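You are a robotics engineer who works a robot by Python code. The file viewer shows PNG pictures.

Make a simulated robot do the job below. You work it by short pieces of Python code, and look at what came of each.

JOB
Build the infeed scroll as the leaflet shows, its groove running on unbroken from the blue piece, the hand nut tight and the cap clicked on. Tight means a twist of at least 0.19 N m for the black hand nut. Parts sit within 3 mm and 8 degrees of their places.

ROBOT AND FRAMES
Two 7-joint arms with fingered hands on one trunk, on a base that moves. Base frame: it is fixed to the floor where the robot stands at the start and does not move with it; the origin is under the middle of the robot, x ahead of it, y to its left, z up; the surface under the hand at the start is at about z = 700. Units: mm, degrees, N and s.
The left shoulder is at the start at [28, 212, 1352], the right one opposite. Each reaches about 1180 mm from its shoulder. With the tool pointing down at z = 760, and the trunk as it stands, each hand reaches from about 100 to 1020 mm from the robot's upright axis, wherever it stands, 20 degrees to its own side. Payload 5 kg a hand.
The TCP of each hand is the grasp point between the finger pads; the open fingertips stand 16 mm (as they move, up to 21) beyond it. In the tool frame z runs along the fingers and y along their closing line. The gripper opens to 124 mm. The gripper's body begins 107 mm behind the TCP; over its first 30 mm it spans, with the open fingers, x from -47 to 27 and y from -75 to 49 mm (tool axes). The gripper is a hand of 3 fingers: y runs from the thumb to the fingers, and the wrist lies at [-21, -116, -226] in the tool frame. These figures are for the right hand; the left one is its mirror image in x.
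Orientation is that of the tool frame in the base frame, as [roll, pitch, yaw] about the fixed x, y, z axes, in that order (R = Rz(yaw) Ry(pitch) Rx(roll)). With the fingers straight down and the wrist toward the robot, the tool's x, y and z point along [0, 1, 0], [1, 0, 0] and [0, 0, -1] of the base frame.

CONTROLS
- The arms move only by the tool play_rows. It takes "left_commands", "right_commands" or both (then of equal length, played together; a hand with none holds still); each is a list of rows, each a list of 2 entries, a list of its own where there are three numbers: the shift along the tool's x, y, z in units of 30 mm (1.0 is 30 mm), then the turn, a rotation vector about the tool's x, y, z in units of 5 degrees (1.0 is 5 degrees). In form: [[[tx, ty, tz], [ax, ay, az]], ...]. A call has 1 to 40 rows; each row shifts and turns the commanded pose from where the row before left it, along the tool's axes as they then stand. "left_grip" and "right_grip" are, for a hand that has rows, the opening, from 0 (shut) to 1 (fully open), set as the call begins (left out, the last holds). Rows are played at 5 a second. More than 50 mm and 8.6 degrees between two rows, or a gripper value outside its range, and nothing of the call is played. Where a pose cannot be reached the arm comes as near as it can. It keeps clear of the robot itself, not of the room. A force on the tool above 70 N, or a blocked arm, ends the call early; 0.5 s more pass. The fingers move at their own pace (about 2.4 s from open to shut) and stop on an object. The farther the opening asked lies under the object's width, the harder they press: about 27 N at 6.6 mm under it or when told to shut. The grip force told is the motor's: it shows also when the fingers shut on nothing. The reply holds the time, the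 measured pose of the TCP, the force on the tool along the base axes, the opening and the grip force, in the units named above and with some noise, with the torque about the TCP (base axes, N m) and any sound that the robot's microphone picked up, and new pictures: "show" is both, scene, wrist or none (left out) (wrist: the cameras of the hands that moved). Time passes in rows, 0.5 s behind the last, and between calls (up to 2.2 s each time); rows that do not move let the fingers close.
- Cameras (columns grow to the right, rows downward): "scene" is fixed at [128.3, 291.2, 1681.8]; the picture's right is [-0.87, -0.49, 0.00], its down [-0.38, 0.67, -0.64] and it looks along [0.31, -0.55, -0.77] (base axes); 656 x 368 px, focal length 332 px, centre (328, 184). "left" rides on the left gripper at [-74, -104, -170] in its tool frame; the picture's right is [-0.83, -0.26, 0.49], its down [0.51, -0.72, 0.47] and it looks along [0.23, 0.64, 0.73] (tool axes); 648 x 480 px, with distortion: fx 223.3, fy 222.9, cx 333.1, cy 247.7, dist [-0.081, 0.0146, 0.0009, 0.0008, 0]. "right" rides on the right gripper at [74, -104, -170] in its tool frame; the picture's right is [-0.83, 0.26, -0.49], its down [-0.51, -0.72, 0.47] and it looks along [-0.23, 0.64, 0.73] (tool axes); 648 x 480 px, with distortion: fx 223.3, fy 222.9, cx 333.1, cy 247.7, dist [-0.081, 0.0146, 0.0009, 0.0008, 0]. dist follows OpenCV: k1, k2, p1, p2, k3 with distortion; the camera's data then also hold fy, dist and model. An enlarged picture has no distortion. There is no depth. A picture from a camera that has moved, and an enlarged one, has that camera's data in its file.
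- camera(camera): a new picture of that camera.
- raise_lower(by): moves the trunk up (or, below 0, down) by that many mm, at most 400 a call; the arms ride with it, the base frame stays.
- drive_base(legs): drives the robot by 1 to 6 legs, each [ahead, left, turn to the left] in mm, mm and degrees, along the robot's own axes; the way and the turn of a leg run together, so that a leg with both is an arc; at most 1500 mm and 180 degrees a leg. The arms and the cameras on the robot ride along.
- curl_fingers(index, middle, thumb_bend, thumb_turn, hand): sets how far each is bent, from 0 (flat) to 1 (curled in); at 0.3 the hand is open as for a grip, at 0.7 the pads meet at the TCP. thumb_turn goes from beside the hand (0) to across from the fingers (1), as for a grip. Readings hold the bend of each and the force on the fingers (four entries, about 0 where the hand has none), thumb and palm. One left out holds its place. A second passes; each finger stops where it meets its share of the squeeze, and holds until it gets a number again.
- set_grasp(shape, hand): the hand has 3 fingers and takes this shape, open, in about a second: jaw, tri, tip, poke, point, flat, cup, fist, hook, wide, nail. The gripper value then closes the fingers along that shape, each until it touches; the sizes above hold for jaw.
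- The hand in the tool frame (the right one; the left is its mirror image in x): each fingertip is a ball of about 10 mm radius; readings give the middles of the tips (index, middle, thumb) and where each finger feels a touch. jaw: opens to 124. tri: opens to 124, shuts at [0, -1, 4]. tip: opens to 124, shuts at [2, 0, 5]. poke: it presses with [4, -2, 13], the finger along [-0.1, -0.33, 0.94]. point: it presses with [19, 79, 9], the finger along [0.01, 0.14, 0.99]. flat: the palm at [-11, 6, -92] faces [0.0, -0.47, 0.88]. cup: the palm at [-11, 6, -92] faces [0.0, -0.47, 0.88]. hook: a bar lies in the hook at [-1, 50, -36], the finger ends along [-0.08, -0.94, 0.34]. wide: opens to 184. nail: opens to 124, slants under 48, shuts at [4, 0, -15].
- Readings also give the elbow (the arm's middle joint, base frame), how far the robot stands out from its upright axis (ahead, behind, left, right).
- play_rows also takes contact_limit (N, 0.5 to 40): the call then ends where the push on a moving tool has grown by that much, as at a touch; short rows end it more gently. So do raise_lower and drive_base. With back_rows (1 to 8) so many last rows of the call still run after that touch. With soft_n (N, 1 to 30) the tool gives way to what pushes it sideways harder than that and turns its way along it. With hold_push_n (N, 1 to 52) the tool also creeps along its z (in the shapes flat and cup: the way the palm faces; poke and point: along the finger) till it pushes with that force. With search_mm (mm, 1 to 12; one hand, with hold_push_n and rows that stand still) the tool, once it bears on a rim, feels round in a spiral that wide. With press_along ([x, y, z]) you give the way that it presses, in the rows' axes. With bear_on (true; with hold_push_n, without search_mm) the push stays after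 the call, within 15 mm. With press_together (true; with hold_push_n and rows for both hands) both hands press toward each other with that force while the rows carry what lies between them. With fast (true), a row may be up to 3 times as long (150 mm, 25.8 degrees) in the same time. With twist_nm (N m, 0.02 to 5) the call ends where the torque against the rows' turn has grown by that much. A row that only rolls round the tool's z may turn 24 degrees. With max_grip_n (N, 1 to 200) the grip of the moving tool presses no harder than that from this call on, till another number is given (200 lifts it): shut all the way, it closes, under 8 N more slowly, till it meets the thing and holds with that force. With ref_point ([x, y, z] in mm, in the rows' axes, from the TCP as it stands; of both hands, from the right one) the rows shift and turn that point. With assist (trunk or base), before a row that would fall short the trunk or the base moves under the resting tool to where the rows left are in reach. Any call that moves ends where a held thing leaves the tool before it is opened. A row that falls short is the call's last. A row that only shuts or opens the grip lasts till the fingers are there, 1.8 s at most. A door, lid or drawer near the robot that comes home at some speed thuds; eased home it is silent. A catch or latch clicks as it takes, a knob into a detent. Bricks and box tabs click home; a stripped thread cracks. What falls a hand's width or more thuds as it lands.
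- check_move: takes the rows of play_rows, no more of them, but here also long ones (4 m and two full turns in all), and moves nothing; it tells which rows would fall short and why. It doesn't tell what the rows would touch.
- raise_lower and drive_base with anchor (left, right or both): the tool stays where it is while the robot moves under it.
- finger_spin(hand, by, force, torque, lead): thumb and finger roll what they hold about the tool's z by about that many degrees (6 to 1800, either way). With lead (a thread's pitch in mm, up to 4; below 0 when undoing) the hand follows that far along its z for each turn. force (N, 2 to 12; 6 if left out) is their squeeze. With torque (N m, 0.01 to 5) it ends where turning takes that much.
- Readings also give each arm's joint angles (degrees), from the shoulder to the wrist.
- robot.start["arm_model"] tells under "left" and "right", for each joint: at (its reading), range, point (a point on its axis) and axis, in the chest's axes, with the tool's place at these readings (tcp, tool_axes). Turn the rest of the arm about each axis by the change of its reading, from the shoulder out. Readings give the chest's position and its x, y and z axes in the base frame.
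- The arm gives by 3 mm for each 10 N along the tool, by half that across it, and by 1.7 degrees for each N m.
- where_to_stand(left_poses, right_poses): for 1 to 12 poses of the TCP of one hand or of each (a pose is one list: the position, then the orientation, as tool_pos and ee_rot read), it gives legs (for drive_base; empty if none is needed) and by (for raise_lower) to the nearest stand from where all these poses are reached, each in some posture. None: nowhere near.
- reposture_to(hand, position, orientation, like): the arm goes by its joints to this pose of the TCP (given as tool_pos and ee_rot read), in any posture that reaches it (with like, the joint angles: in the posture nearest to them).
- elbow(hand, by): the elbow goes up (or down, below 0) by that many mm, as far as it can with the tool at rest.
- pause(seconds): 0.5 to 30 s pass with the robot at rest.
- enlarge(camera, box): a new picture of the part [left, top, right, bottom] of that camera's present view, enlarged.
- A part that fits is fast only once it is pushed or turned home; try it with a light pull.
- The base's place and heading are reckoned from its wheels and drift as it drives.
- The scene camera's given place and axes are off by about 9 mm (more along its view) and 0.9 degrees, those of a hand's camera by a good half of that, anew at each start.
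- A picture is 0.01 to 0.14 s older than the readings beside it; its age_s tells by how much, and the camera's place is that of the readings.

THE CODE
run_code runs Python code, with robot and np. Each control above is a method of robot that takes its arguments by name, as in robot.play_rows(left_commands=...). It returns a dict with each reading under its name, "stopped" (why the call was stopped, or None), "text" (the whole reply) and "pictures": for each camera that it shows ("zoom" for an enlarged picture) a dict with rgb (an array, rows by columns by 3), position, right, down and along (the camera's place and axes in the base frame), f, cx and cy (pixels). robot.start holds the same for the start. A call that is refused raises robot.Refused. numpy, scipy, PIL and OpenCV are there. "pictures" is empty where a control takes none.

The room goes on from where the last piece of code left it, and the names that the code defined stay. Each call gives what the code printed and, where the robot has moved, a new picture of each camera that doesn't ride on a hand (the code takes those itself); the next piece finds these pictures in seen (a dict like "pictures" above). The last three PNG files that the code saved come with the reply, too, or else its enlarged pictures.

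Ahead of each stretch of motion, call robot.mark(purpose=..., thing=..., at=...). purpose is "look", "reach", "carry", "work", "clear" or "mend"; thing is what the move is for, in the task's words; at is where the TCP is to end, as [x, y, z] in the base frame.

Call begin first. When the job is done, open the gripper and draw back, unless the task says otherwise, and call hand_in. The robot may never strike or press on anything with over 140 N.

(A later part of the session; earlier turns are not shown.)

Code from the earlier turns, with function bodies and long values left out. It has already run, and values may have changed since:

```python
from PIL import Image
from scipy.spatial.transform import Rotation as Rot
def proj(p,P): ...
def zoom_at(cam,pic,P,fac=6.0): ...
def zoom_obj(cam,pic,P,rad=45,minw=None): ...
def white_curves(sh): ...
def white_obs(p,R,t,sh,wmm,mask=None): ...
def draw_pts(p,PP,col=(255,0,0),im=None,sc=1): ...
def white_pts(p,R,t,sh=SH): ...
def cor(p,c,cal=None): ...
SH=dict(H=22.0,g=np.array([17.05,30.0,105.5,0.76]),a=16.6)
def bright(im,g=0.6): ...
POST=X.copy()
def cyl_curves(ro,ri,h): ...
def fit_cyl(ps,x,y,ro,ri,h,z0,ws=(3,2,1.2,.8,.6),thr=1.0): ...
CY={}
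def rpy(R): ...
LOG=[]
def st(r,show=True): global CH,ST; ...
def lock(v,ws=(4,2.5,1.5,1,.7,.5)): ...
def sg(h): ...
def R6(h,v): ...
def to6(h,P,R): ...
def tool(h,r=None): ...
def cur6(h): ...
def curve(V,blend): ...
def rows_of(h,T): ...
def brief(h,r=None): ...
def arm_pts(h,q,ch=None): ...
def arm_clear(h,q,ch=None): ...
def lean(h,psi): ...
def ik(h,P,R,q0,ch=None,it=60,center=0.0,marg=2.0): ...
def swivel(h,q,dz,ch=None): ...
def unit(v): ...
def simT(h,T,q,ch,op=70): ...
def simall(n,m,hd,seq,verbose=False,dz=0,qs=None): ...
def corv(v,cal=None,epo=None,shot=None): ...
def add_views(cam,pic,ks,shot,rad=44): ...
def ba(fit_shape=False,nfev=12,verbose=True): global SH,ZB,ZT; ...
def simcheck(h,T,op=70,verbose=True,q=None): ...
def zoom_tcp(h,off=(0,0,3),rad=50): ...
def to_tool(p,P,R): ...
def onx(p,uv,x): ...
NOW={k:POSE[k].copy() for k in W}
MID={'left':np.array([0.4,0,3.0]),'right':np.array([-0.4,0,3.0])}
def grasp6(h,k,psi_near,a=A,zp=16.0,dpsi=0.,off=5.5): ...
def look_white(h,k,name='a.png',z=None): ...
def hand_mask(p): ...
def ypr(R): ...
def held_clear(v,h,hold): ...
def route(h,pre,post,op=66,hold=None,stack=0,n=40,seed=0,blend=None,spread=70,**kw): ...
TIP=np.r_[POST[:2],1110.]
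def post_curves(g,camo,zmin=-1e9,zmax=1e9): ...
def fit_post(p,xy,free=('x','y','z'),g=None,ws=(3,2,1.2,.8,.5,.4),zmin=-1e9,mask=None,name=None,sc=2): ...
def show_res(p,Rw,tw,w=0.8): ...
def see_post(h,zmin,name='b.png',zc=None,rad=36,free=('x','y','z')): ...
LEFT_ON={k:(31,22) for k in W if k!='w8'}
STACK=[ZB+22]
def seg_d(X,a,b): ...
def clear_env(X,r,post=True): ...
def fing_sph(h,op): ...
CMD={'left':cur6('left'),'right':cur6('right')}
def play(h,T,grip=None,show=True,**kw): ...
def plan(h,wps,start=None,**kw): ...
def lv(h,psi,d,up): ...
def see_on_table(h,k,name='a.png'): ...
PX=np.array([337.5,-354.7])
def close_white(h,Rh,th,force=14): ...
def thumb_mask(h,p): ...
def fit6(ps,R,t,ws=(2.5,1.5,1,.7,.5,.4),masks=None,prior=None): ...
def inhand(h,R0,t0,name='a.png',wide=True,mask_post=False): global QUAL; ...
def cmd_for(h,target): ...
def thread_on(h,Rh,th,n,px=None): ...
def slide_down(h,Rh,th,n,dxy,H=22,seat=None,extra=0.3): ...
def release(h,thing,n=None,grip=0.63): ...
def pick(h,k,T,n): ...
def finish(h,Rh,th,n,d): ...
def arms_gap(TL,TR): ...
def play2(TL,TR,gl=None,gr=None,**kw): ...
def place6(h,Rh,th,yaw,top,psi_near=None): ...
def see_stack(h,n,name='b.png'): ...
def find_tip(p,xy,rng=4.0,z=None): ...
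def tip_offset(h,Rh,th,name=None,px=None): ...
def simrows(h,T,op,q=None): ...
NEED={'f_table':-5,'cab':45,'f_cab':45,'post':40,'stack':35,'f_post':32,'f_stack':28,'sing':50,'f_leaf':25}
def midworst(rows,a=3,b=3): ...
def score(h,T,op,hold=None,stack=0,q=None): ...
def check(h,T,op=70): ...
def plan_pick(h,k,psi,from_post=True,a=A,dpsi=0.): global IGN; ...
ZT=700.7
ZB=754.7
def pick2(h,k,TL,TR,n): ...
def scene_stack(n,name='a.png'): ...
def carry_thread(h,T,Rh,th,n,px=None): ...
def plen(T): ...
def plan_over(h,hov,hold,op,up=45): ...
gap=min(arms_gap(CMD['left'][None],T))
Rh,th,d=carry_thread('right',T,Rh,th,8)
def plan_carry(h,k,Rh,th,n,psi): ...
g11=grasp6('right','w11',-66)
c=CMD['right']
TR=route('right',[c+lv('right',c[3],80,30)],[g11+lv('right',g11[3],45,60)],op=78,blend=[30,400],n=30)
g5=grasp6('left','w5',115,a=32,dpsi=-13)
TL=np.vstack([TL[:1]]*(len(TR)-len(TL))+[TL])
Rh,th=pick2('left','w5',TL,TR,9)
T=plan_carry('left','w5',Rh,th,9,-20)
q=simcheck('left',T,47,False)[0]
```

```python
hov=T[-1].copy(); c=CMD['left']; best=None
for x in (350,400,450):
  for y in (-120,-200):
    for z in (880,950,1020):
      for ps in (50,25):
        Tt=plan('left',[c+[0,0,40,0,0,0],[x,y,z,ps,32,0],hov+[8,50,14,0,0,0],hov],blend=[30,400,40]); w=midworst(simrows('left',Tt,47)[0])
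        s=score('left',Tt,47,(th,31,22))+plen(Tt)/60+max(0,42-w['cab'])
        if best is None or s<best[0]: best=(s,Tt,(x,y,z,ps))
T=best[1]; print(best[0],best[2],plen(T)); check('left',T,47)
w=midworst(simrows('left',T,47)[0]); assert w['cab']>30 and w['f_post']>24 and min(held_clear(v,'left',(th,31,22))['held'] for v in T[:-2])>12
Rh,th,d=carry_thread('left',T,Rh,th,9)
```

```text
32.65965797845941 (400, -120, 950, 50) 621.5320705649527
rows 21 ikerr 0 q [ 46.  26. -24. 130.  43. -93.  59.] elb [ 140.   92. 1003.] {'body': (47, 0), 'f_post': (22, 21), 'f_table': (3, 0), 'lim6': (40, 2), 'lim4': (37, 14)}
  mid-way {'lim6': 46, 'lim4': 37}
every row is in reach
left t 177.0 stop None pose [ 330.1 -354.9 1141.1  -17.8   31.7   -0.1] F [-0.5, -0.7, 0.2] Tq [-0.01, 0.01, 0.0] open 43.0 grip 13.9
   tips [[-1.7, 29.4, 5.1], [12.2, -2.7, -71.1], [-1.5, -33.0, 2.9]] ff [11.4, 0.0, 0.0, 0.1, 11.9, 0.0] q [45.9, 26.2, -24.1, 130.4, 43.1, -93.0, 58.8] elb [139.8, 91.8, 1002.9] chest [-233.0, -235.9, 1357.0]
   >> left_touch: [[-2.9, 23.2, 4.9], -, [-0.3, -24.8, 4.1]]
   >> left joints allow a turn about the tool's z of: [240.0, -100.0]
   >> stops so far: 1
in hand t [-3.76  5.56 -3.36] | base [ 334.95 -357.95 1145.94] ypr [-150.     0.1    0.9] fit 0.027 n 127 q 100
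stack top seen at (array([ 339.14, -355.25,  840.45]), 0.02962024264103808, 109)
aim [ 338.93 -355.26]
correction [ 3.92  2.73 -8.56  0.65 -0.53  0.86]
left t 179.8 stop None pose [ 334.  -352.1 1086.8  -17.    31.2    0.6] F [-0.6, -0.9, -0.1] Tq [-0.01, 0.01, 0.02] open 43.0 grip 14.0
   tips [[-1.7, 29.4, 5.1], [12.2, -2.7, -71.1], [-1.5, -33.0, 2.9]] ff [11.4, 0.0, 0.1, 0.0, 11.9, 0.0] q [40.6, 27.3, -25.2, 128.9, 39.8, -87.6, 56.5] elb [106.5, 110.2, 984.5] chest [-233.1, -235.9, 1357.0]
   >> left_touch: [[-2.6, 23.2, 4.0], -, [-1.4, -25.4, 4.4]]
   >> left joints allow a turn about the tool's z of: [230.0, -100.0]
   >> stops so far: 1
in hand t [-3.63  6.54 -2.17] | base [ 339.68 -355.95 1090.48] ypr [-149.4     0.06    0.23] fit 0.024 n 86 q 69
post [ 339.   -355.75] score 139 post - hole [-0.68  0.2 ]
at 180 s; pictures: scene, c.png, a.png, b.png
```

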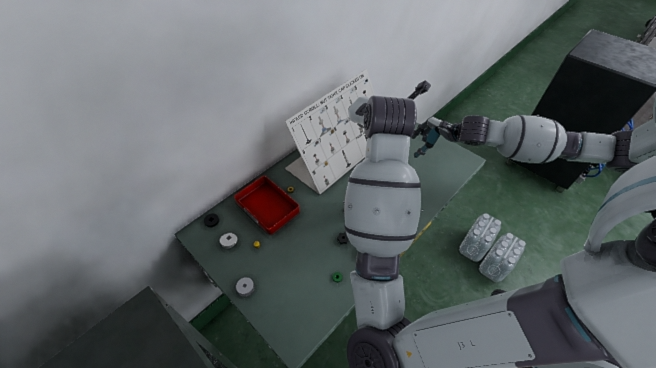

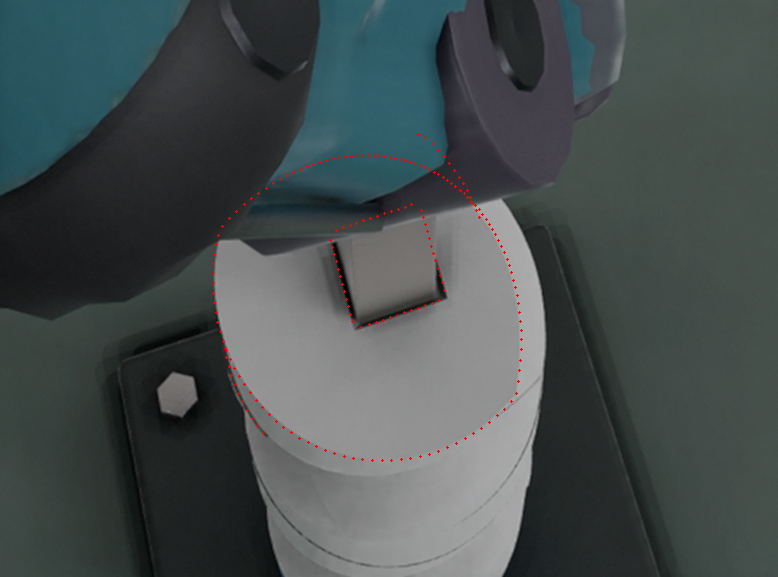

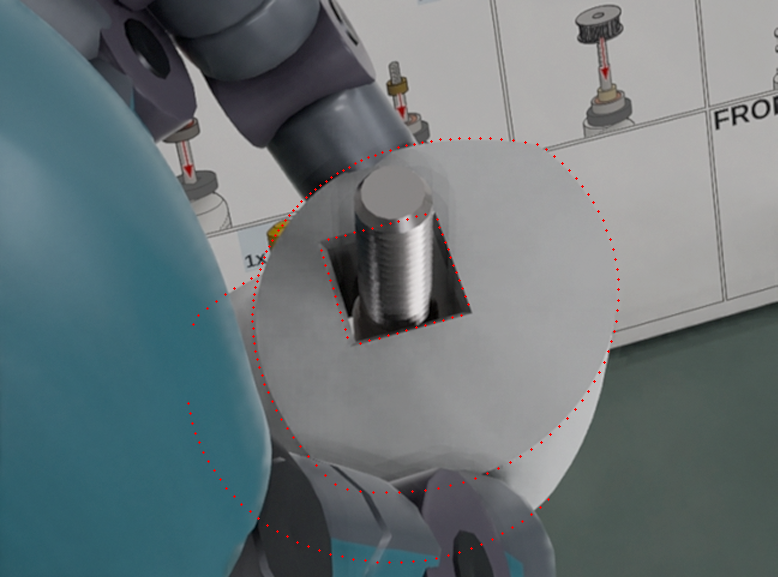

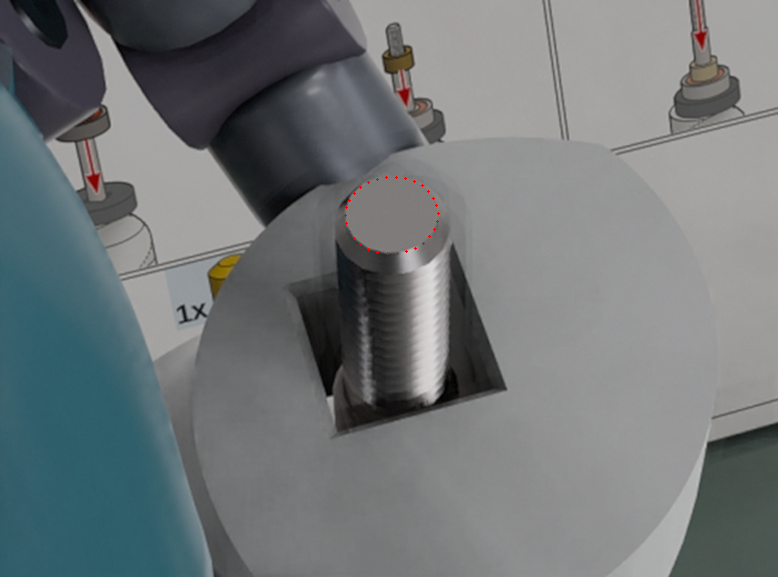

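```python
finish('left',Rh,th,9,d)
g1=grasp6('left','w1',87); print(g1); IGN=set(); c=CMD['left']; NEED['cab']=35
TL=route('left',[c+lv('left',c[3],80,30)],[g1+lv('left',g1[3],35,65)],op=78,blend=[30,400],n=40); check('left',TL,78); print(TL.round(0))
IGN={'w1'}; q=simcheck('left',TL,78,False)[0]; simcheck('left',plan('left',[g1+lv('left',g1[3],20,28),g1],start=TL[-1],blend=25),78,q=q)
IGN={'w11'}; g11=grasp6('right','w11',-66)
TR=plan('right',[g11+lv('right',g11[3],20,24),g11+[0,0,1.5,0,0,0]],blend=25,eout=4,n=6); check('right',TR,78); print(min(arms_gap(TL,TR)))
```

```text
rows 14 ikerr 0 q [ 29.  29. -28. 122.  34. -72.  50.] elb [ 30. 137. 948.] {'f_post': (11, 0), 'f_stack': (3, 13)}
left t 182.8 stop None pose [ 334.1 -352.3  949.3  -17.    31.2    0.6] F [-0.2, 0.5, 0.9] Tq [0.0, 0.04, 0.0] open 42.9 grip 14.1
   tips [[-1.7, 29.4, 5.1], [12.2, -2.7, -71.1], [0.5, -32.3, 2.6]] ff [11.7, 0.1, 0.0, 0.1, 12.1, 0.0] q [28.5, 28.4, -27.8, 122.6, 33.0, -71.9, 50.3] elb [30.5, 136.1, 947.5] chest [-233.3, -235.8, 1357.1]
   >> left_touch: [[-2.3, 23.1, 4.8], -, [-1.2, -24.7, 4.0]]
   >> left joints allow a turn about the tool's z of: [220.0, -110.0]
   >> stops so far: 1
in hand t [-2.82  5.02 -1.64] | base [ 338.45 -355.3   952.12] ypr [-150.     -0.01   -0.01] fit 0.016 n 87 q 72
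seat error -0.6 yaw error -0.0
opened 77.1 [0.0, 0.0, 0.0, 0.0, 0.0, 0.0] 184.5
[682.86 -20.31 719.46  87.52  32.     0.  ]
route cost 19.3 [0.  0.  0.  0.5]
rows 18 ikerr 0 q [ 38.   9.  -4.  74. -34. -80. 115.] elb [ 77. -18. 937.] {'f_post': (14, 0), 'f_table': (68, 18), 'f_stack': (5, 0), 'f_tray': (50, 16)}
  mid-way {}
every row is in reach
[[ 334. -352.  949.  -17.   31.    1.]
 [ 337. -342.  953.  -17.   31.    1.]
 [ 346. -314.  964.  -17.   31.    1.]
 [ 361. -275.  974.  -15.   31.    1.]
 [ 383. -253.  962.   -8.   31.    1.]
 [ 404. -234.  948.   -0.   31.    1.]
 [ 426. -215.  933.    7.   31.    1.]
 [ 447. -197.  919.   15.   31.    0.]
 [ 468. -178.  905.   23.   32.    0.]
 [ 489. -159.  891.   30.   32.    0.]
 [ 510. -141.  877.   38.   32.    0.]
 [ 531. -122.  862.   46.   32.    0.]
 [ 553. -103.  848.   53.   32.    0.]
 [ 574.  -84.  834.   61.   32.    0.]
 [ 595.  -66.  820.   68.   32.    0.]
 [ 616.  -47.  806.   76.   32.    0.]
 [ 634.  -31.  794.   82.   32.    0.]
 [ 644.  -22.  787.   86.   32.    0.]
 [ 648.  -19.  784.   88.   32.    0.]]
rows 4 ikerr 0 q [ 43.   9.  -5.  57. -35. -70. 122.] elb [112. -33. 960.] {'f_table': (3, 4), 'f_tray': (22, 4)}
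rows 6 ikerr 0 q [ 15.  33. -26. 102.  -7. -56. 102.] elb [-283. -700.  946.] {'f_leaf': (66, 6), 'f_table': (4, 6)}
  mid-way {'f_table': 25}
every row is in reach
223
at 184 s; pictures: scene, a.png
```

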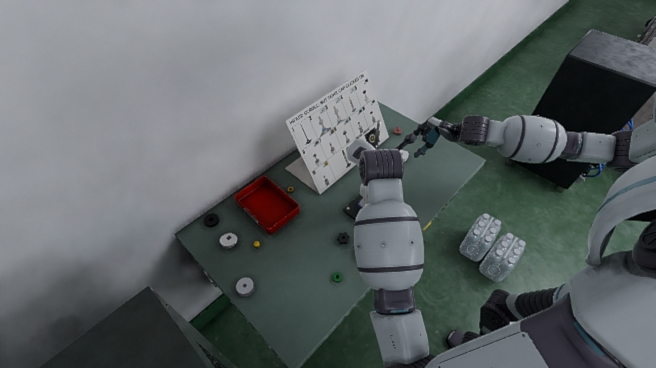

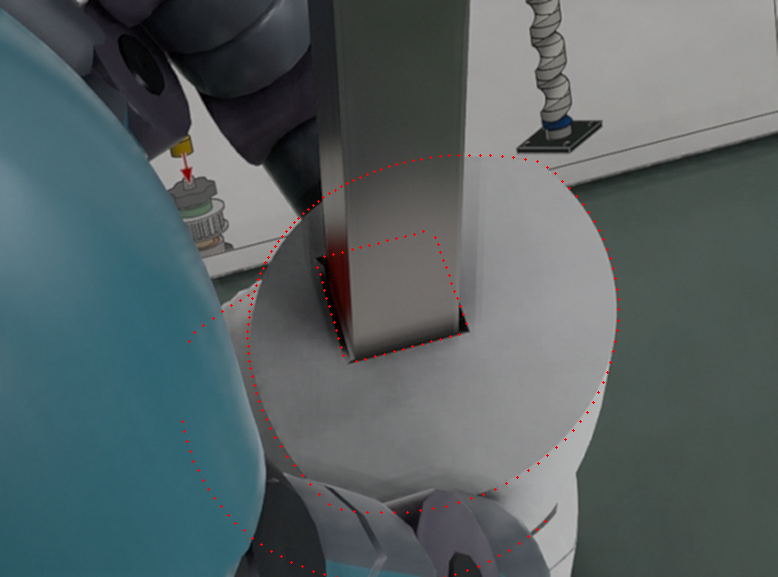

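```python
TR=np.vstack([TR[:1]]*(len(TL)-len(TR))+[TR])
Rh,th=pick2('right','w11',TL,TR,10)
T=plan_carry('right','w11',Rh,th,10,83); print(T.round(0))
Td=plan('right',[T[-1]+[0,0,-173,0,0,0]],start=T[-1]); print(min(arms_gap(CMD['left'][None],np.vstack([T,Td]))))
q=simcheck('right',T,47,False)[0]; simcheck('right',Td,47,q=q)
```

```text
left t 188.5 stop None pose [647.8 -16.  784.8  87.7  32.    0.2] F [-0.3, -0.3, 0.1] Tq [-0.01, 0.02, 0.03] open 77.6 grip 0.0
   tips [[0.8, 48.1, 5.6], [13.3, -5.1, -56.6], [-0.2, -50.8, 3.2]] ff [0.0, 0.1, 0.0, 0.1, 0.0, 0.0] q [38.1, 11.8, -7.5, 74.3, -30.4, -81.1, 116.9] elb [80.4, 1.8, 935.8] chest [-232.4, -235.8, 1356.3]
   >> left joints allow a turn about the tool's z of: [360.0, -140.0]
   >> right joints allow a turn about the tool's z of: [130.0, -340.0]
   >> stops so far: 1
right t 188.5 stop None pose [ 322.5 -654.5  721.4  -64.3   32.     0.1] F [1.1, 0.1, 0.0] Tq [0.0, 0.0, 0.02] open 75.2 grip 0.0
   tips [[-0.3, 48.5, 5.2], [-12.5, -4.3, -56.9], [-0.4, -49.7, 3.6]] ff [0.1, 0.0, 0.0, 0.0, 0.0, 0.1] q [14.9, 33.5, -25.6, 102.4, -6.6, -56.3, 101.6] elb [-280.9, -698.3, 946.4] chest [-232.4, -235.8, 1356.3]
   >> left joints allow a turn about the tool's z of: [360.0, -140.0]
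   >> right joints allow a turn about the tool's z of: [130.0, -340.0]
   >> stops so far: 1
in hand t [ 1.63  6.44 -1.34] | base [ 325.91 -660.01  723.39] ypr [151.71   0.23   0.11] fit 0.022 n 114 q 89
   off by [-0.81 -1.05  0.69] -0.03304736905377581
type B correction [ 1.24 -0.45 -1.55]
right t 190.4 stop None pose [ 323.2 -655.3  719.7  -64.3   32.     0.1] F [0.4, -0.2, 0.6] Tq [-0.01, -0.02, 0.0] open 43.0 grip 14.1
   tips [[0.5, 28.6, 5.1], [-13.5, -5.8, -59.9], [0.4, -32.4, 2.8]] ff [9.7, 0.0, 0.0, 0.0, 9.6, 0.0] q [15.1, 33.4, -25.6, 102.1, -6.7, -56.1, 101.6] elb [-284.8, -697.8, 942.6] chest [-232.5, -236.1, 1356.3]
   >> left_mean force: [0.19, 0.09, 0.33]
   >> right_mean force: [0.19, -0.01, -0.01]
   >> right_touch: [[0.8, 21.7, 3.8], -, [-1.0, -25.2, 2.4]]
   >> right joints allow a turn about the tool's z of: [130.0, -340.0]
   >> stops so far: 1
in hand t [ 3.23  5.1  -2.14] | base [ 326.86 -659.2   723.22] ypr [151.73   0.14   0.17] fit 0.021 n 116 q 86
hover [ 339.38 -360.95 1141.8    84.04   32.06    0.35]
cost 33.8 len 565
rows 23 ikerr 0 q [  78.   23.  -53.   84.  110. -101.  -24.] elb [ 103. -700. 1177.] {'f_post': (22, 23), 'f_table': (3, 0), 'lim6': (64, 21)}
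  mid-way {'f_post': 32}
every row is in reach
held clearance 17
[[ 324. -655.  720.  -64.   32.    0.]
 [ 324. -655.  731.  -64.   32.    0.]
 [ 324. -653.  763.  -63.   32.    0.]
 [ 327. -640.  795.  -55.   32.    0.]
 [ 329. -627.  822.  -48.   32.    0.]
 [ 332. -614.  849.  -40.   32.    0.]
 [ 334. -601.  876.  -32.   32.    0.]
 [ 337. -588.  903.  -24.   32.    0.]
 [ 339. -575.  930.  -17.   32.    0.]
 [ 342. -561.  955.   -9.   32.    0.]
 [ 344. -548.  979.   -1.   32.    0.]
 [ 347. -534. 1002.    7.   32.    0.]
 [ 350. -520. 1024.   15.   32.    0.]
 [ 353. -505. 1044.   22.   32.    0.]
 [ 355. -490. 1062.   30.   32.    0.]
 [ 358. -475. 1079.   38.   32.    0.]
 [ 361. -459. 1093.   46.   32.    0.]
 [ 364. -444. 1107.   54.   32.    0.]
 [ 367. -428. 1119.   61.   32.    0.]
 [ 370. -412. 1132.   69.   32.    0.]
 [ 373. -396. 1144.   77.   32.    0.]
 [ 363. -376. 1149.   83.   32.    0.]
 [ 345. -364. 1144.   84.   32.    0.]
 [ 339. -361. 1142.   84.   32.    0.]]
121
rows 7 ikerr 0 q [ 69.  22. -58.  78. 102. -95. -37.] elb [  71. -687. 1108.] {'f_post': (10, 2), 'f_stack': (1, 7)}
at 190 s; pictures: scene, b.png
```

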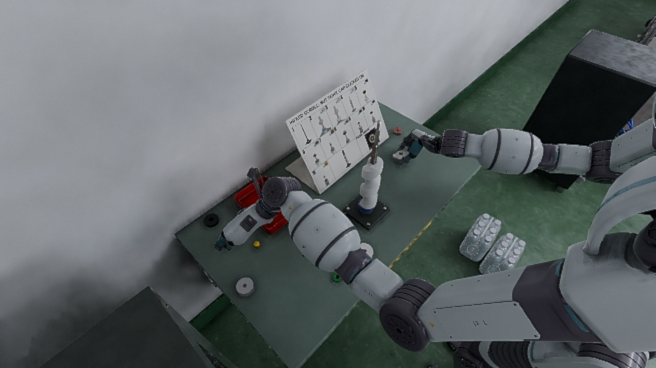

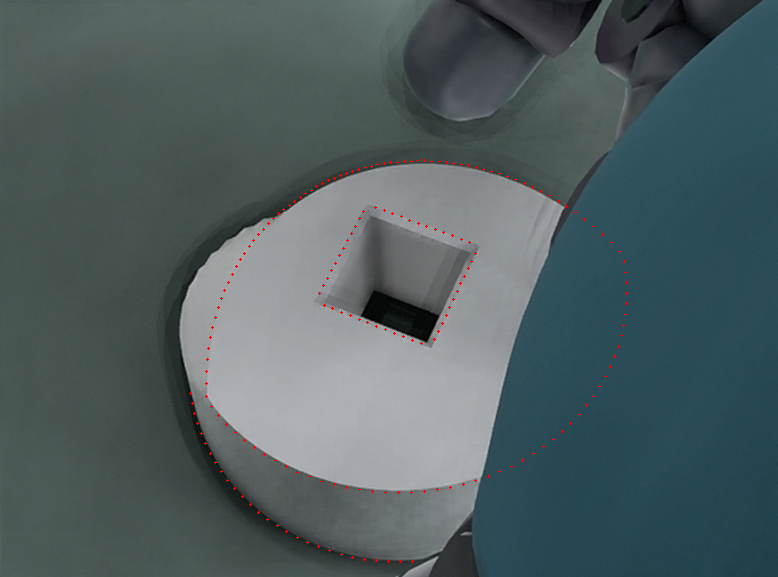

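```python
import inspect
print(cur6('right'),cur6('left'),STACK)
print(np.round(T[[0,-1]],1) if hasattr(T,'shape') else T)
```

```text
[ 323.2 -655.3  719.7  -64.3   32.     0.1] [649.4 -18.1 782.8  87.7  32.    0.2] [952.7]
[[ 324.  -655.1  719.6  -64.3   32.     0. ]
 [ 339.4 -361.  1141.8   84.    32.1    0.3]]
at 190 s; pictures: none, as the robot has not moved
```

```python
def carry_thread(h,T,Rh,th,n,px=None):
    robot.mark(purpose='carry',thing='white scroll piece %d'%n,at=[float(T[-1][0]),float(T[-1][1]),float(ZB+22*n-5)])
    if ST[h+'_finger forces'][0]<2.5: T=np.vstack([T[:1],T])
    r=play(h,T); assert not r['stopped']
    R2,t2=inhand(h,Rh,th,None); assert QUAL>40 and np.linalg.norm(t2-th)<6
    global GH; GH=(R2,t2)
    u=see_stack(h,n-1,'c.png')
    if u[1]<0.08 and np.linalg.norm(u[0][:2]-POST[:2])<4: pv=0.85*u[0][:2]+0.15*POST[:2]
    else: pv=None
    print('stack says',pv,'prior',px)
    if pv is not None and px is not None: assert np.linalg.norm(pv-px)<3.0; px=0.5*(pv+px)
    elif pv is not None: px=pv
    assert px is not None
    print('aim',px)
    R3,t3=thread_on(h,R2,t2,n,px)
    d,p=tip_offset(h,R3,t3,'b.png')
    return R3,t3,d
Rh,th,d=carry_thread('right',T,Rh,th,10,px=np.array([340.3,-356.4]))
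```

```text
right t 195.6 stop None pose [ 340.5 -360.5 1141.4   84.    31.9    0.6] F [-0.1, 0.6, -0.5] Tq [0.03, -0.04, 0.02] open 40.1 grip 14.5
   tips [[0.5, 28.6, 5.1], [-12.4, -3.1, -70.7], [0.1, -32.4, 4.3]] ff [13.1, 0.0, 0.0, 0.0, 13.2, 0.0] q [77.2, 21.8, -52.0, 83.9, 108.8, -101.9, -24.2] elb [106.7, -693.8, 1170.8] chest [-232.7, -235.9, 1356.7]
   >> right_touch: [[-0.4, 22.8, 3.9], -, [-0.2, -25.4, 2.2]]
   >> right joints allow a turn about the tool's z of: [210.0, -60.0]
   >> stops so far: 1
in hand t [-0.4   4.73 -5.09] | base [ 343.99 -356.05 1145.46] ypr [-60.11  -0.06  -0.15] fit 0.018 n 122 q 102
stack top seen at (array([ 337.86, -357.13,  930.43]), 0.14055727715418515, 39)
stack says None prior [ 340.3 -356.4]
aim [ 340.3 -356.4]
correction [-3.66 -0.36 -8.18  0.4  -0.09 -0.16]
right t 198.3 stop None pose [ 336.7 -360.4 1085.8   84.    32.     0.6] F [-0.4, -0.2, -0.6] Tq [-0.01, 0.02, 0.01] open 40.1 grip 14.5
   tips [[0.5, 28.6, 5.1], [-12.4, -3.1, -70.7], [0.1, -32.4, 4.3]] ff [13.2, 0.1, 0.0, 0.0, 13.3, 0.0] q [73.8, 22.6, -53.6, 83.9, 106.5, -99.7, -27.6] elb [92.9, -697.1, 1149.2] chest [-232.7, -236.0, 1356.6]
   >> right_touch: [[-0.8, 23.6, 3.9], -, [0.3, -24.9, 2.4]]
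   >> right joints allow a turn about the tool's z of: [220.0, -70.0]
   >> stops so far: 1
in hand t [-0.41  6.21 -1.53] | base [ 338.46 -354.32 1086.82] ypr [-60.59   0.02   2.36] fit 0.033 n 76 q 55
post [ 339.74 -357.32] score 170 post - hole [ 1.28 -3.  ]
at 198 s; pictures: scene, c.png, a.png, b.png
```

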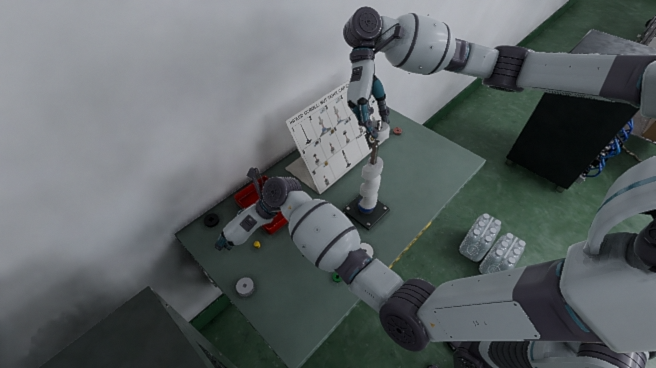

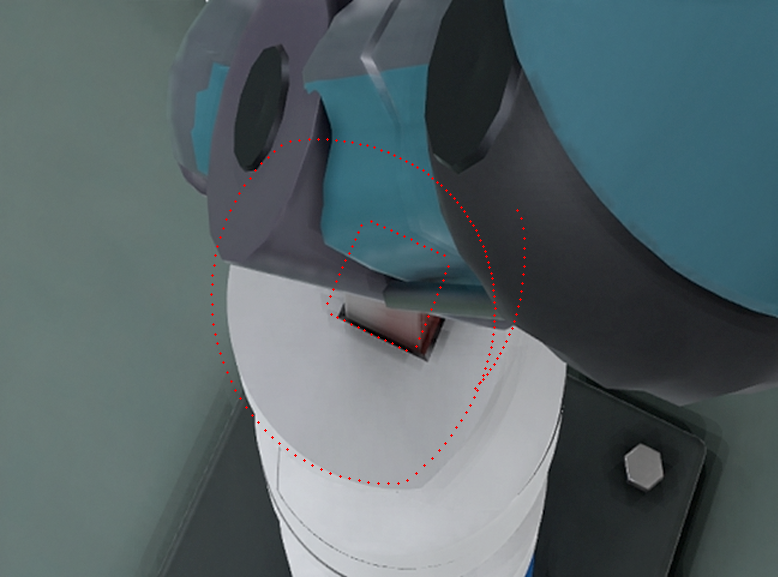

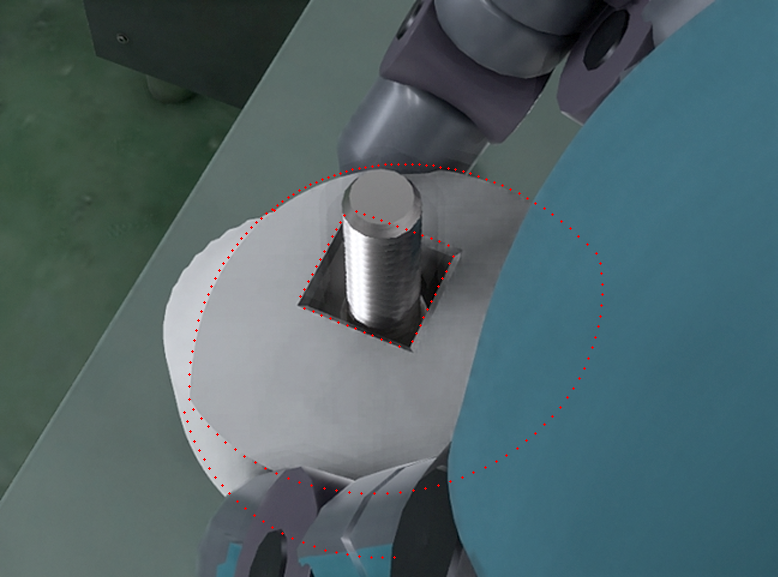

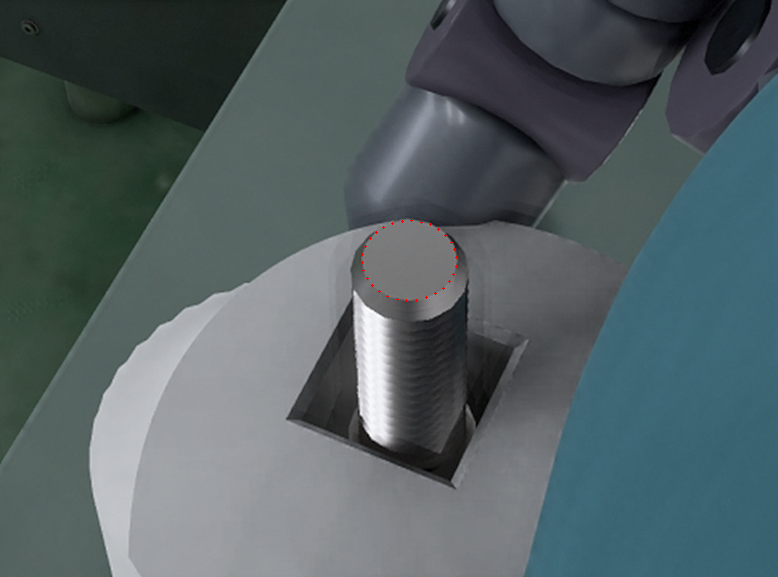

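```python
P,R=tool('right'); print(R@GH[1]+P, ypr(R@GH[0]))
R4,t4=inhand('right',GH[0],GH[1],'a.png',mask_post=True)
d,p=tip_offset('right',R4,t4)
```

```text
[ 340.2  -355.95 1089.86] [-60.11  -0.    -0.23]
in hand t [-0.39  6.2  -1.54] | base [ 338.46 -354.34 1086.85] ypr [-60.56  -0.     2.33] fit 0.031 n 76 q 56
post [ 339.74 -357.3 ] score 170 post - hole [ 1.28 -2.96]
at 198 s; pictures: a.png
```

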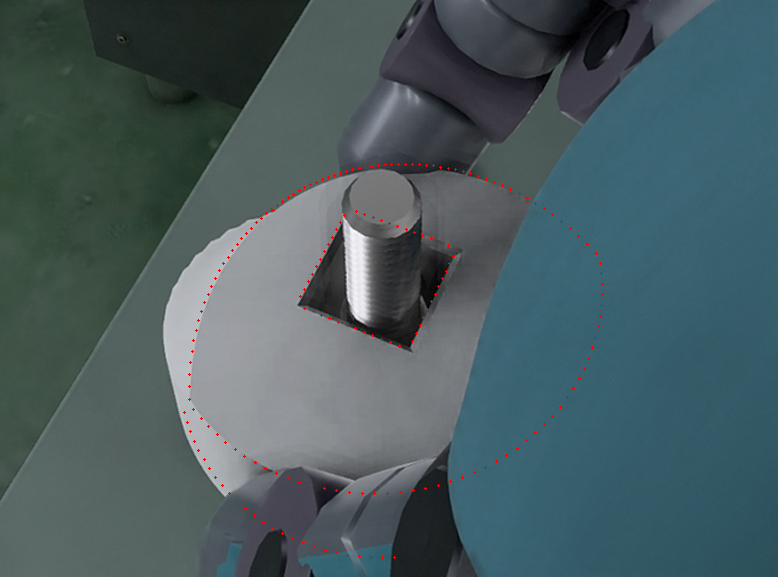

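```python
h='right'
zg=zoom_tcp(h,off=GH[1],rad=38); P,R=tool(h); p=to_tool(cor(zg,'R'),P,R)
Image.fromarray(bright(draw_pts(p,white_pts(p,GH[0],GH[1]),sc=1.2),.8)).save('a.png')
m1=thumb_mask(h,p)
for ws in ((1.2,.8,.5,.3),(.6,.4,.3)):
    Ra,ta,e,n,sd=fit6([p],GH[0],GH[1],ws=ws,masks=[m1],prior=GH); print(ta,R@ta+P,ypr(R@Ra),e,n)
Image.fromarray(bright(draw_pts(p,white_pts(p,Ra,ta),sc=1.2),.8)).save('b.png')
```

```text
[ 0.44  4.22 -5.04] [ 339.41 -356.39 1090.27] [-60.12  -0.05  -0.15] 0.017443897007427617 115
[ 0.38  4.3  -4.88] [ 339.38 -356.31 1090.1 ] [-60.2    0.08  -0.17] 0.021896206769822277 115
at 198 s; pictures: a.png, b.png
```

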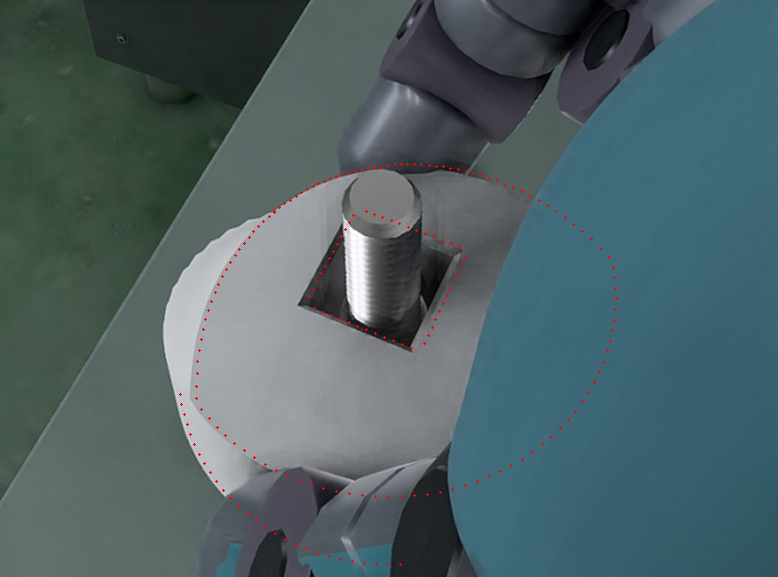

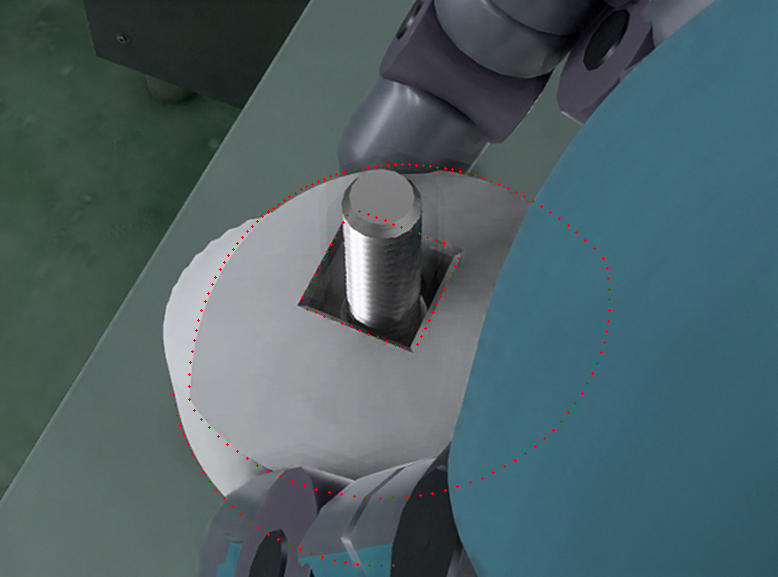

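```python
def inhand(h,R0,t0,name='a.png',wide=True,mask_post=False):
    zg=zoom_tcp(h,off=t0,rad=38); P,R=tool(h); p=to_tool(cor(zg,h[0].upper()),P,R); rng=np.random.default_rng(1)
    m1=thumb_mask(h,p); mk=m1
    if mask_post:
        a,b=proj(p,[t0-R0[:,2]*3,t0+R0[:,2]*60]); d=unit(b-a); ppm=p['f']/np.dot(t0-p['position'],p['along'])
        mk=lambda uv:m1(uv)&~((np.abs((uv-a)@[-d[1],d[0]])<(9+0.06*((uv-a)@d)/ppm)*ppm)&((uv-a)@d>4*ppm))
    def qual(Rw,tw):
        idx,ee,nn,ppm=white_obs(p,Rw,tw,SH,.5,m1); r=((proj(p,white_curves(SH)[0][idx]@Rw.T+tw)-ee)*nn).sum(1)/ppm
        return np.exp(-(r/0.08)**2).sum()
    best=None
    for i in range(13):
        if i<4: Ra,ta,e,n,sd=fit6([p],R0,t0+rng.normal(size=3)*(i>0)*1.5,ws=(3.5,2.5,1.5,1,.6,.4)[(i>0):],masks=[mk],prior=(R0,t0))
        elif i<7: Ra,ta,e,n,sd=fit6([p],R0,t0+rng.normal(size=3)*(i>4)*0.7,ws=(1.8,1.2,.8,.5,.3)[(i==4):],masks=[m1],prior=(R0,t0))
        else: Ra,ta,e,n,sd=fit6([p],Rot.from_rotvec(rng.normal(size=3)*1.0,degrees=True).as_matrix()@best[1],best[2]+rng.normal(size=3)*.3,ws=(.8,.5,.3),masks=[mk if i%2 else m1],prior=(R0,t0))
        qq=qual(Ra,ta)
        if best is None or qq>best[0]: best=(qq,Ra,ta,e,n)
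    qq,Rw,tw,e,n=best; global QUAL; QUAL=qq
    print('in hand t',tw,'| base',R@tw+P,'ypr',ypr(R@Rw),'fit %.3f n %d q %.0f'%(e,n,qq))
    if name: Image.fromarray(bright(draw_pts(p,white_pts(p,Rw,tw),sc=1.2),.8)).save(name)
    return Rw,tw
Rh,th=inhand('right',GH[0],GH[1],None,mask_post=True)
d,p=tip_offset('right',Rh,th)
assert QUAL>80
finish('right',Rh,th,10,d)
```

```text
in hand t [ 0.45  4.21 -5.05] | base [ 339.41 -356.4  1090.29] ypr [-60.13  -0.06  -0.14] fit 0.016 n 115 q 92
post [ 339.77 -357.32] score 169 post - hole [ 0.36 -0.92]
rows 13 ikerr 0 q [ 68.  22. -57.  79. 101. -96. -37.] elb [  68. -686. 1103.] {'f_post': (9, 0), 'f_stack': (4, 12)}
right t 201.1 stop None pose [ 337.6 -361.6  971.8   84.    32.     0.6] F [-0.2, 0.8, 1.8] Tq [0.0, 0.04, -0.01] open 40.1 grip 14.0
   tips [[0.5, 28.6, 5.1], [-12.4, -3.1, -70.7], [0.1, -32.4, 4.3]] ff [13.4, 0.0, 0.1, 0.1, 13.4, 0.0] q [67.7, 22.2, -56.6, 79.3, 101.3, -95.7, -36.4] elb [68.5, -685.9, 1102.1] chest [-232.6, -236.0, 1356.4]
   >> right_touch: [[0.0, 22.5, 4.8], -, [-0.3, -25.0, 3.1]]
   >> right joints allow a turn about the tool's z of: [230.0, -90.0]
   >> stops so far: 1
in hand t [ 0.99  4.47 -4.31] | base [ 339.49 -357.26  975.94] ypr [-60.24   0.14  -0.14] fit 0.018 n 85 q 69
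seat error 1.2 yaw error -0.2
opened 78.8 [0.1, 0.0, 0.0, 0.0, 0.0, 0.0] 202.7
at 203 s; pictures: scene, a.png
```

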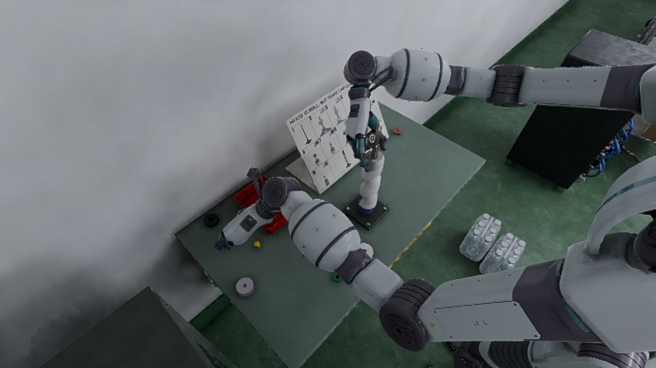

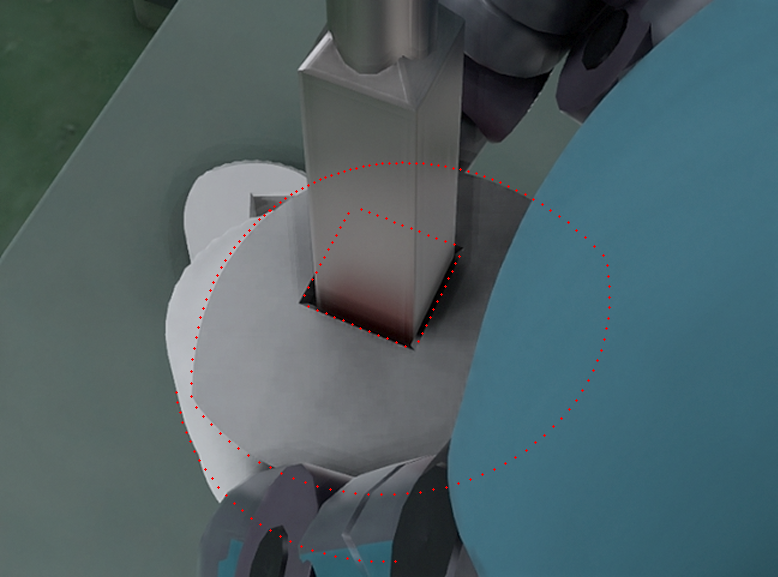

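```python
S=robot.camera(camera='scene')['pictures']['scene']
PL,RL=tool('left'); PR,RR=tool('right')
z=zoom_obj('scene',cor(S,'S'),PL+RL@[0,0,-20],75); Image.fromarray(bright(z['rgb'],.7)).save('a.png')
z=zoom_tcp('left',off=(0,0,3),rad=70); Image.fromarray(bright(z['rgb'],.7)).save('b.png')
z=zoom_tcp('right',off=(0,0,3),rad=70); Image.fromarray(bright(z['rgb'],.7)).save('c.png')
print(ST['left_fingertips'],ST['right_fingertips'])
print(sorted({(round(l['left_opening']),str(l['left_fingertips'])) for l in LOG if 'left_opening' in l})[::6])
```

```text
[[0.8, 48.1, 5.6], [13.3, -5.1, -56.6], [-0.2, -50.8, 3.2]] [[0.9, 47.7, 4.3], [-13.2, -3.7, -57.1], [-0.2, -50.0, 4.4]]
[(38, '[[-1.0, 21.0, 1.6], [12.8, -4.1, -69.8], [-0.8, -21.3, 1.2]]'), (41, '[[-0.8, 29.9, 5.6], [13.0, -3.6, -71.0], [0.6, -31.4, 2.7]]'), (42, '[[-1.5, 29.1, 4.7], [12.5, -2.4, -71.2], [0.3, -32.7, 4.2]]'), (45, '[[-0.8, 29.9, 5.6], [13.5, -5.3, -57.7], [0.1, -33.7, 3.3]]'), (76, '[[0.4, 49.1, 5.2], [12.6, -5.4, -56.6], [0.4, -50.1, 3.0]]'), (78, '[[0.8, 48.1, 5.6], [13.3, -5.1, -56.6], [-0.2, -50.8, 3.2]]')]
at 203 s; pictures: a.png, b.png, c.png
```

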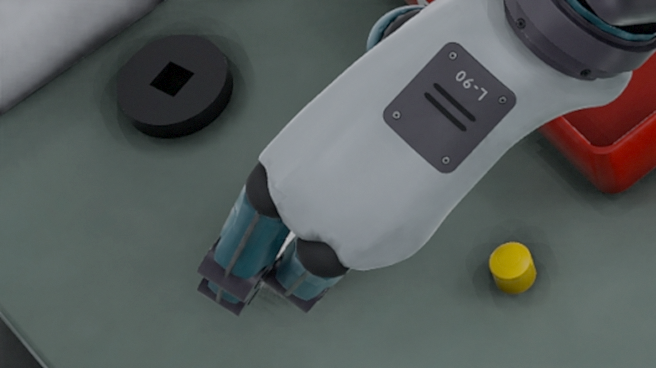

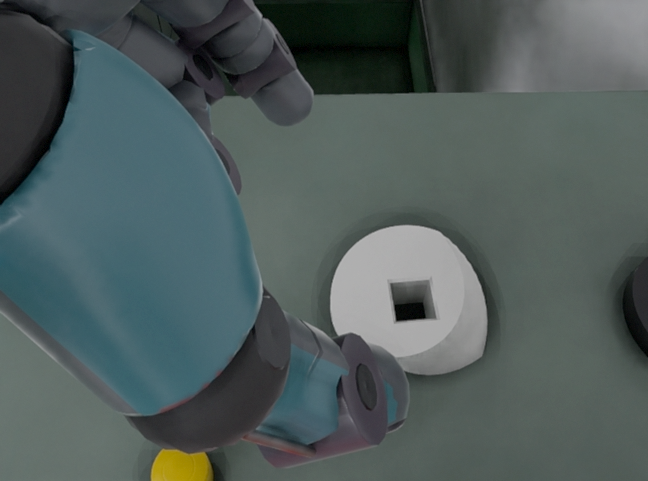

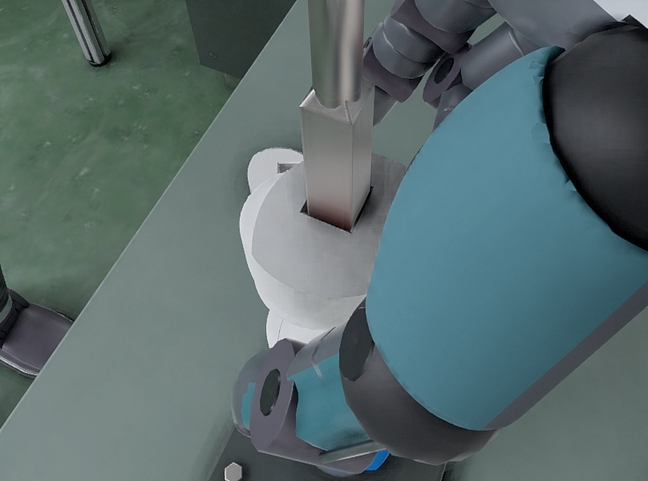

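```python
print({k:np.round(v,1) for k,v in CY.items()}); print(LEFT_ON, NOW.keys())
ims=[]
for k in ('bearing','disc','cap','pulley'):
    x,y=NOW[k][:2]; p=cor(zoom_at('scene',cor(S,'S'),[x,y,ZT+6]),'S')
    v,e=fit_cyl([p],x,y,*CY[k][2:],ZT); print(k,NOW[k][:2],v,e)
    Pc=cyl_curves(*v[2:])[0]+np.r_[v[:2],ZT+v[4]]; u=proj(p,[[x,y,ZT+6]])[0]*3
    im=bright(draw_pts(p,Pc[::2],sc=3),.7); u=np.clip(u,[200,200],[im.shape[1]-200,im.shape[0]-200]).astype(int); ims.append(im[u[1]-200:u[1]+200,u[0]-200:u[0]+200])
Image.fromarray(np.hstack(ims)).save('a.png')
```

```text
{'disc': array([791.2, -56.3,  25. ,   0. ,  12. ]), 'cap': array([595.1, -54.7,   9.1,   0. ,  13.9]), 'pulley': array([538.9,  77.7,  25.2,   6.1,  20.1]), 'green': array([311.6, -84.5,  15. ,   6.1,   7.9]), 'brass': array([ 622.9, -300.7,   10.6,    6. ,   11.8]), 'bearing': array([ 393.7, -794. ,   18.6,    6. ,   12. ])}
{'w1': (31, 22), 'w7': (31, 22), 'disc': (25, 12), 'cap': (9, 17), 'pulley': (25, 20), 'green': (15, 8), 'brass': (10.5, 12), 'bearing': (18.5, 12), 'nut': (22, 16)} dict_keys(['w1', 'w2', 'w3', 'w4', 'w5', 'w6', 'w7', 'w8', 'w9', 'w10', 'w11', 'w12', 'disc', 'cap', 'pulley', 'green', 'brass', 'bearing', 'nut'])
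bearing [ 393.71 -794.  ] [ 391.51 -794.     18.64    5.98   12.01] 0.05141854892101272
disc [791.21 -56.31] [790.17 -56.5   25.     0.    12.09] 0.061944307223848666
cap [595.12 -54.73] [594.01 -54.75   9.08   0.    13.9 ] 0.04963879695077263
pulley [538.89  77.75] [537.82  77.95  25.15   6.16  20.21] 0.05948192929053329
at 203 s; pictures: a.png
```

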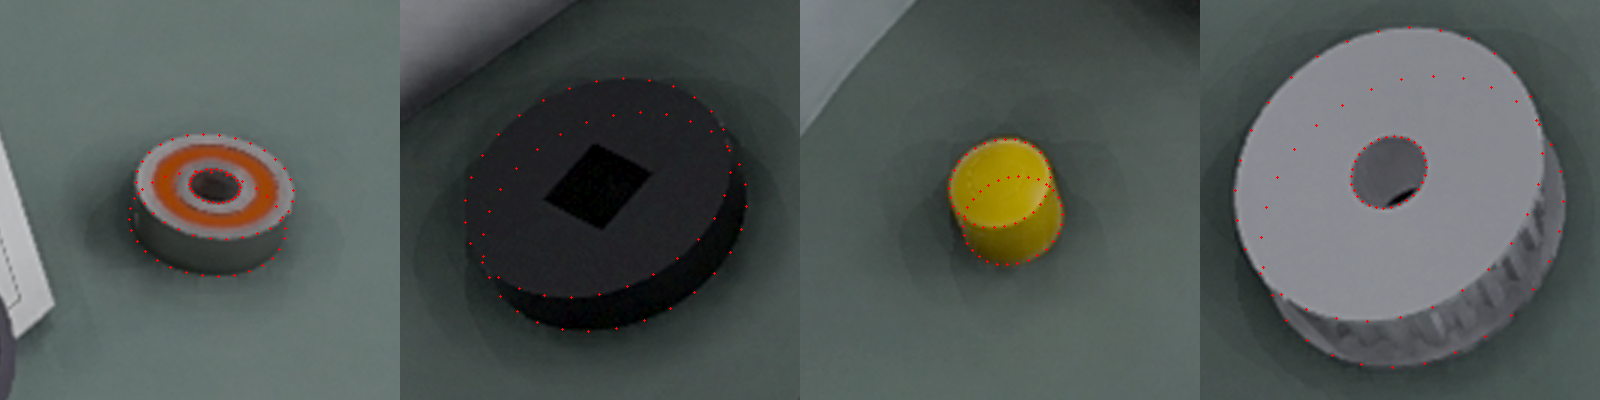

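```python
for k,xy in dict(bearing=(391.5,-794.0),disc=(790.2,-56.5),cap=(594.0,-54.8),pulley=(537.8,78.0),green=(310.3,-84.4),brass=(621.5,-300.7),nut=(355.6,-212.1)).items():
    NOW[k]=np.r_[xy,0.]
    if k in CY: CY[k][:2]=xy
def gsm(h,k,psi,a,zp):
    v=np.r_[0,0,0,psi,a,0]; v[:3]=np.r_[NOW[k][:2],ZT+zp]-R6(h,v)@MID[h]; return v
c=CMD['right']
for psi in (-30,-15,0,15):
    IGN={'bearing'}
    g=gsm('right','bearing',psi,15,13)
    TR=plan('right',[c+lv('right',c[3],80,30),(c+g)/2+[30,-20,60,0,0,0],g+lv('right',psi,20,45),g],blend=[30,400,25])
    print(psi); q,_,_=simcheck('right',TR,60)
    hov=g.copy(); hov[:3]=[*PX,TIP[2]+20]
    T2=plan('right',[g+[0,0,45,0,0,0],(g+hov)/2+[0,-30,110,0,0,0],hov+lv('right',psi,40,10),hov,hov-[0,0,90,0,0,0]],start=g,blend=[30,400,30,1])
    simcheck('right',T2,37,q=q)
```

```text
-30
rows 20 ikerr 0 q [ 39.  46. -41.  79.  37. -39.  48.] elb [-175. -808. 1049.] {'f_post': (12, 0), 'f_leaf': (25, 15), 'f_table': (0, 20), 'f_stack': (-5, 0)}
rows 20 ikerr 0 q [  59.   27.  -56.  127.   21. -104.   86.] elb [   5. -712. 1057.] {'f_post': (2, 18), 'f_leaf': (41, 3), 'f_table': (0, 0), 'f_stack': (50, 20), 'lim6': (10, 16)}
-15
rows 18 ikerr 0 q [ 43.  47. -45.  74.  60. -35.  19.] elb [-162. -817. 1066.] {'f_post': (12, 0), 'f_leaf': (18, 14), 'f_table': (0, 18), 'f_stack': (-5, 0)}
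rows 19 ikerr 0 q [ 59.  32. -55. 126.  30. -92.  74.] elb [ -11. -742. 1072.] {'f_post': (2, 17), 'f_leaf': (35, 3), 'f_table': (0, 0), 'f_stack': (50, 19)}
0
rows 17 ikerr 0 q [ 45.  46. -44.  67.  80. -40. -13.] elb [-141. -812. 1067.] {'f_post': (12, 0), 'f_leaf': (10, 13), 'f_table': (0, 17), 'f_stack': (-5, 0)}
rows 19 ikerr 0 q [ 61.  35. -55. 124.  40. -82.  60.] elb [ -20. -768. 1094.] {'f_post': (2, 17), 'f_leaf': (26, 3), 'f_table': (0, 0), 'f_stack': (50, 19)}
15
rows 17 ikerr 0 q [ 49.  42. -42.  58.  91. -50. -37.] elb [-109. -798. 1066.] {'f_post': (12, 0), 'f_leaf': (11, 13), 'f_table': (0, 17), 'f_stack': (-5, 0)}
rows 19 ikerr 0 q [ 63.  38. -55. 120.  52. -74.  44.] elb [ -23. -782. 1110.] {'f_post': (2, 17), 'f_leaf': (17, 2), 'f_table': (0, 0), 'f_stack': (50, 19)}
at 203 s; pictures: none, as the robot has not moved
```

```python
IGN={'bearing'}
gb=gsm('right','bearing',-18,15,13); c=CMD['right']
TR=route('right',[c+lv('right',c[3],80,30)],[gb+lv('right',-18,25,55)],op=78,blend=[30,400],n=50); check('right',TR,78)
IGN={'w1'}
g1=grasp6('left','w1',87); TL=plan('left',[g1+lv('left',g1[3],20,24),g1+[0,0,1.5,0,0,0]],blend=25,eout=4,n=6); check('left',TL,78)
TL=np.vstack([TL[:1]]*(len(TR)-len(TL))+[TL])
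print(len(TL),len(TR),min(arms_gap(TL,TR)))
```

```text
route cost 19.5 [-33.29  -5.57  24.62   0.53]
rows 18 ikerr 0 q [ 43.  52. -42.  79.  58. -39.  25.] elb [-181. -840. 1090.] {'f_post': (12, 0), 'f_leaf': (25, 15), 'f_table': (54, 18), 'f_stack': (3, 0)}
  mid-way {'f_leaf': 25, 'f_stack': 41}
every row is in reach
rows 6 ikerr 0 q [ 43.  11.  -9.  58. -32. -72. 123.] elb [116. -19. 961.] {'f_table': (4, 6), 'f_tray': (23, 6)}
  mid-way {'f_table': 26, 'f_tray': 32}
every row is in reach
19 19 123
at 203 s; pictures: scene
```

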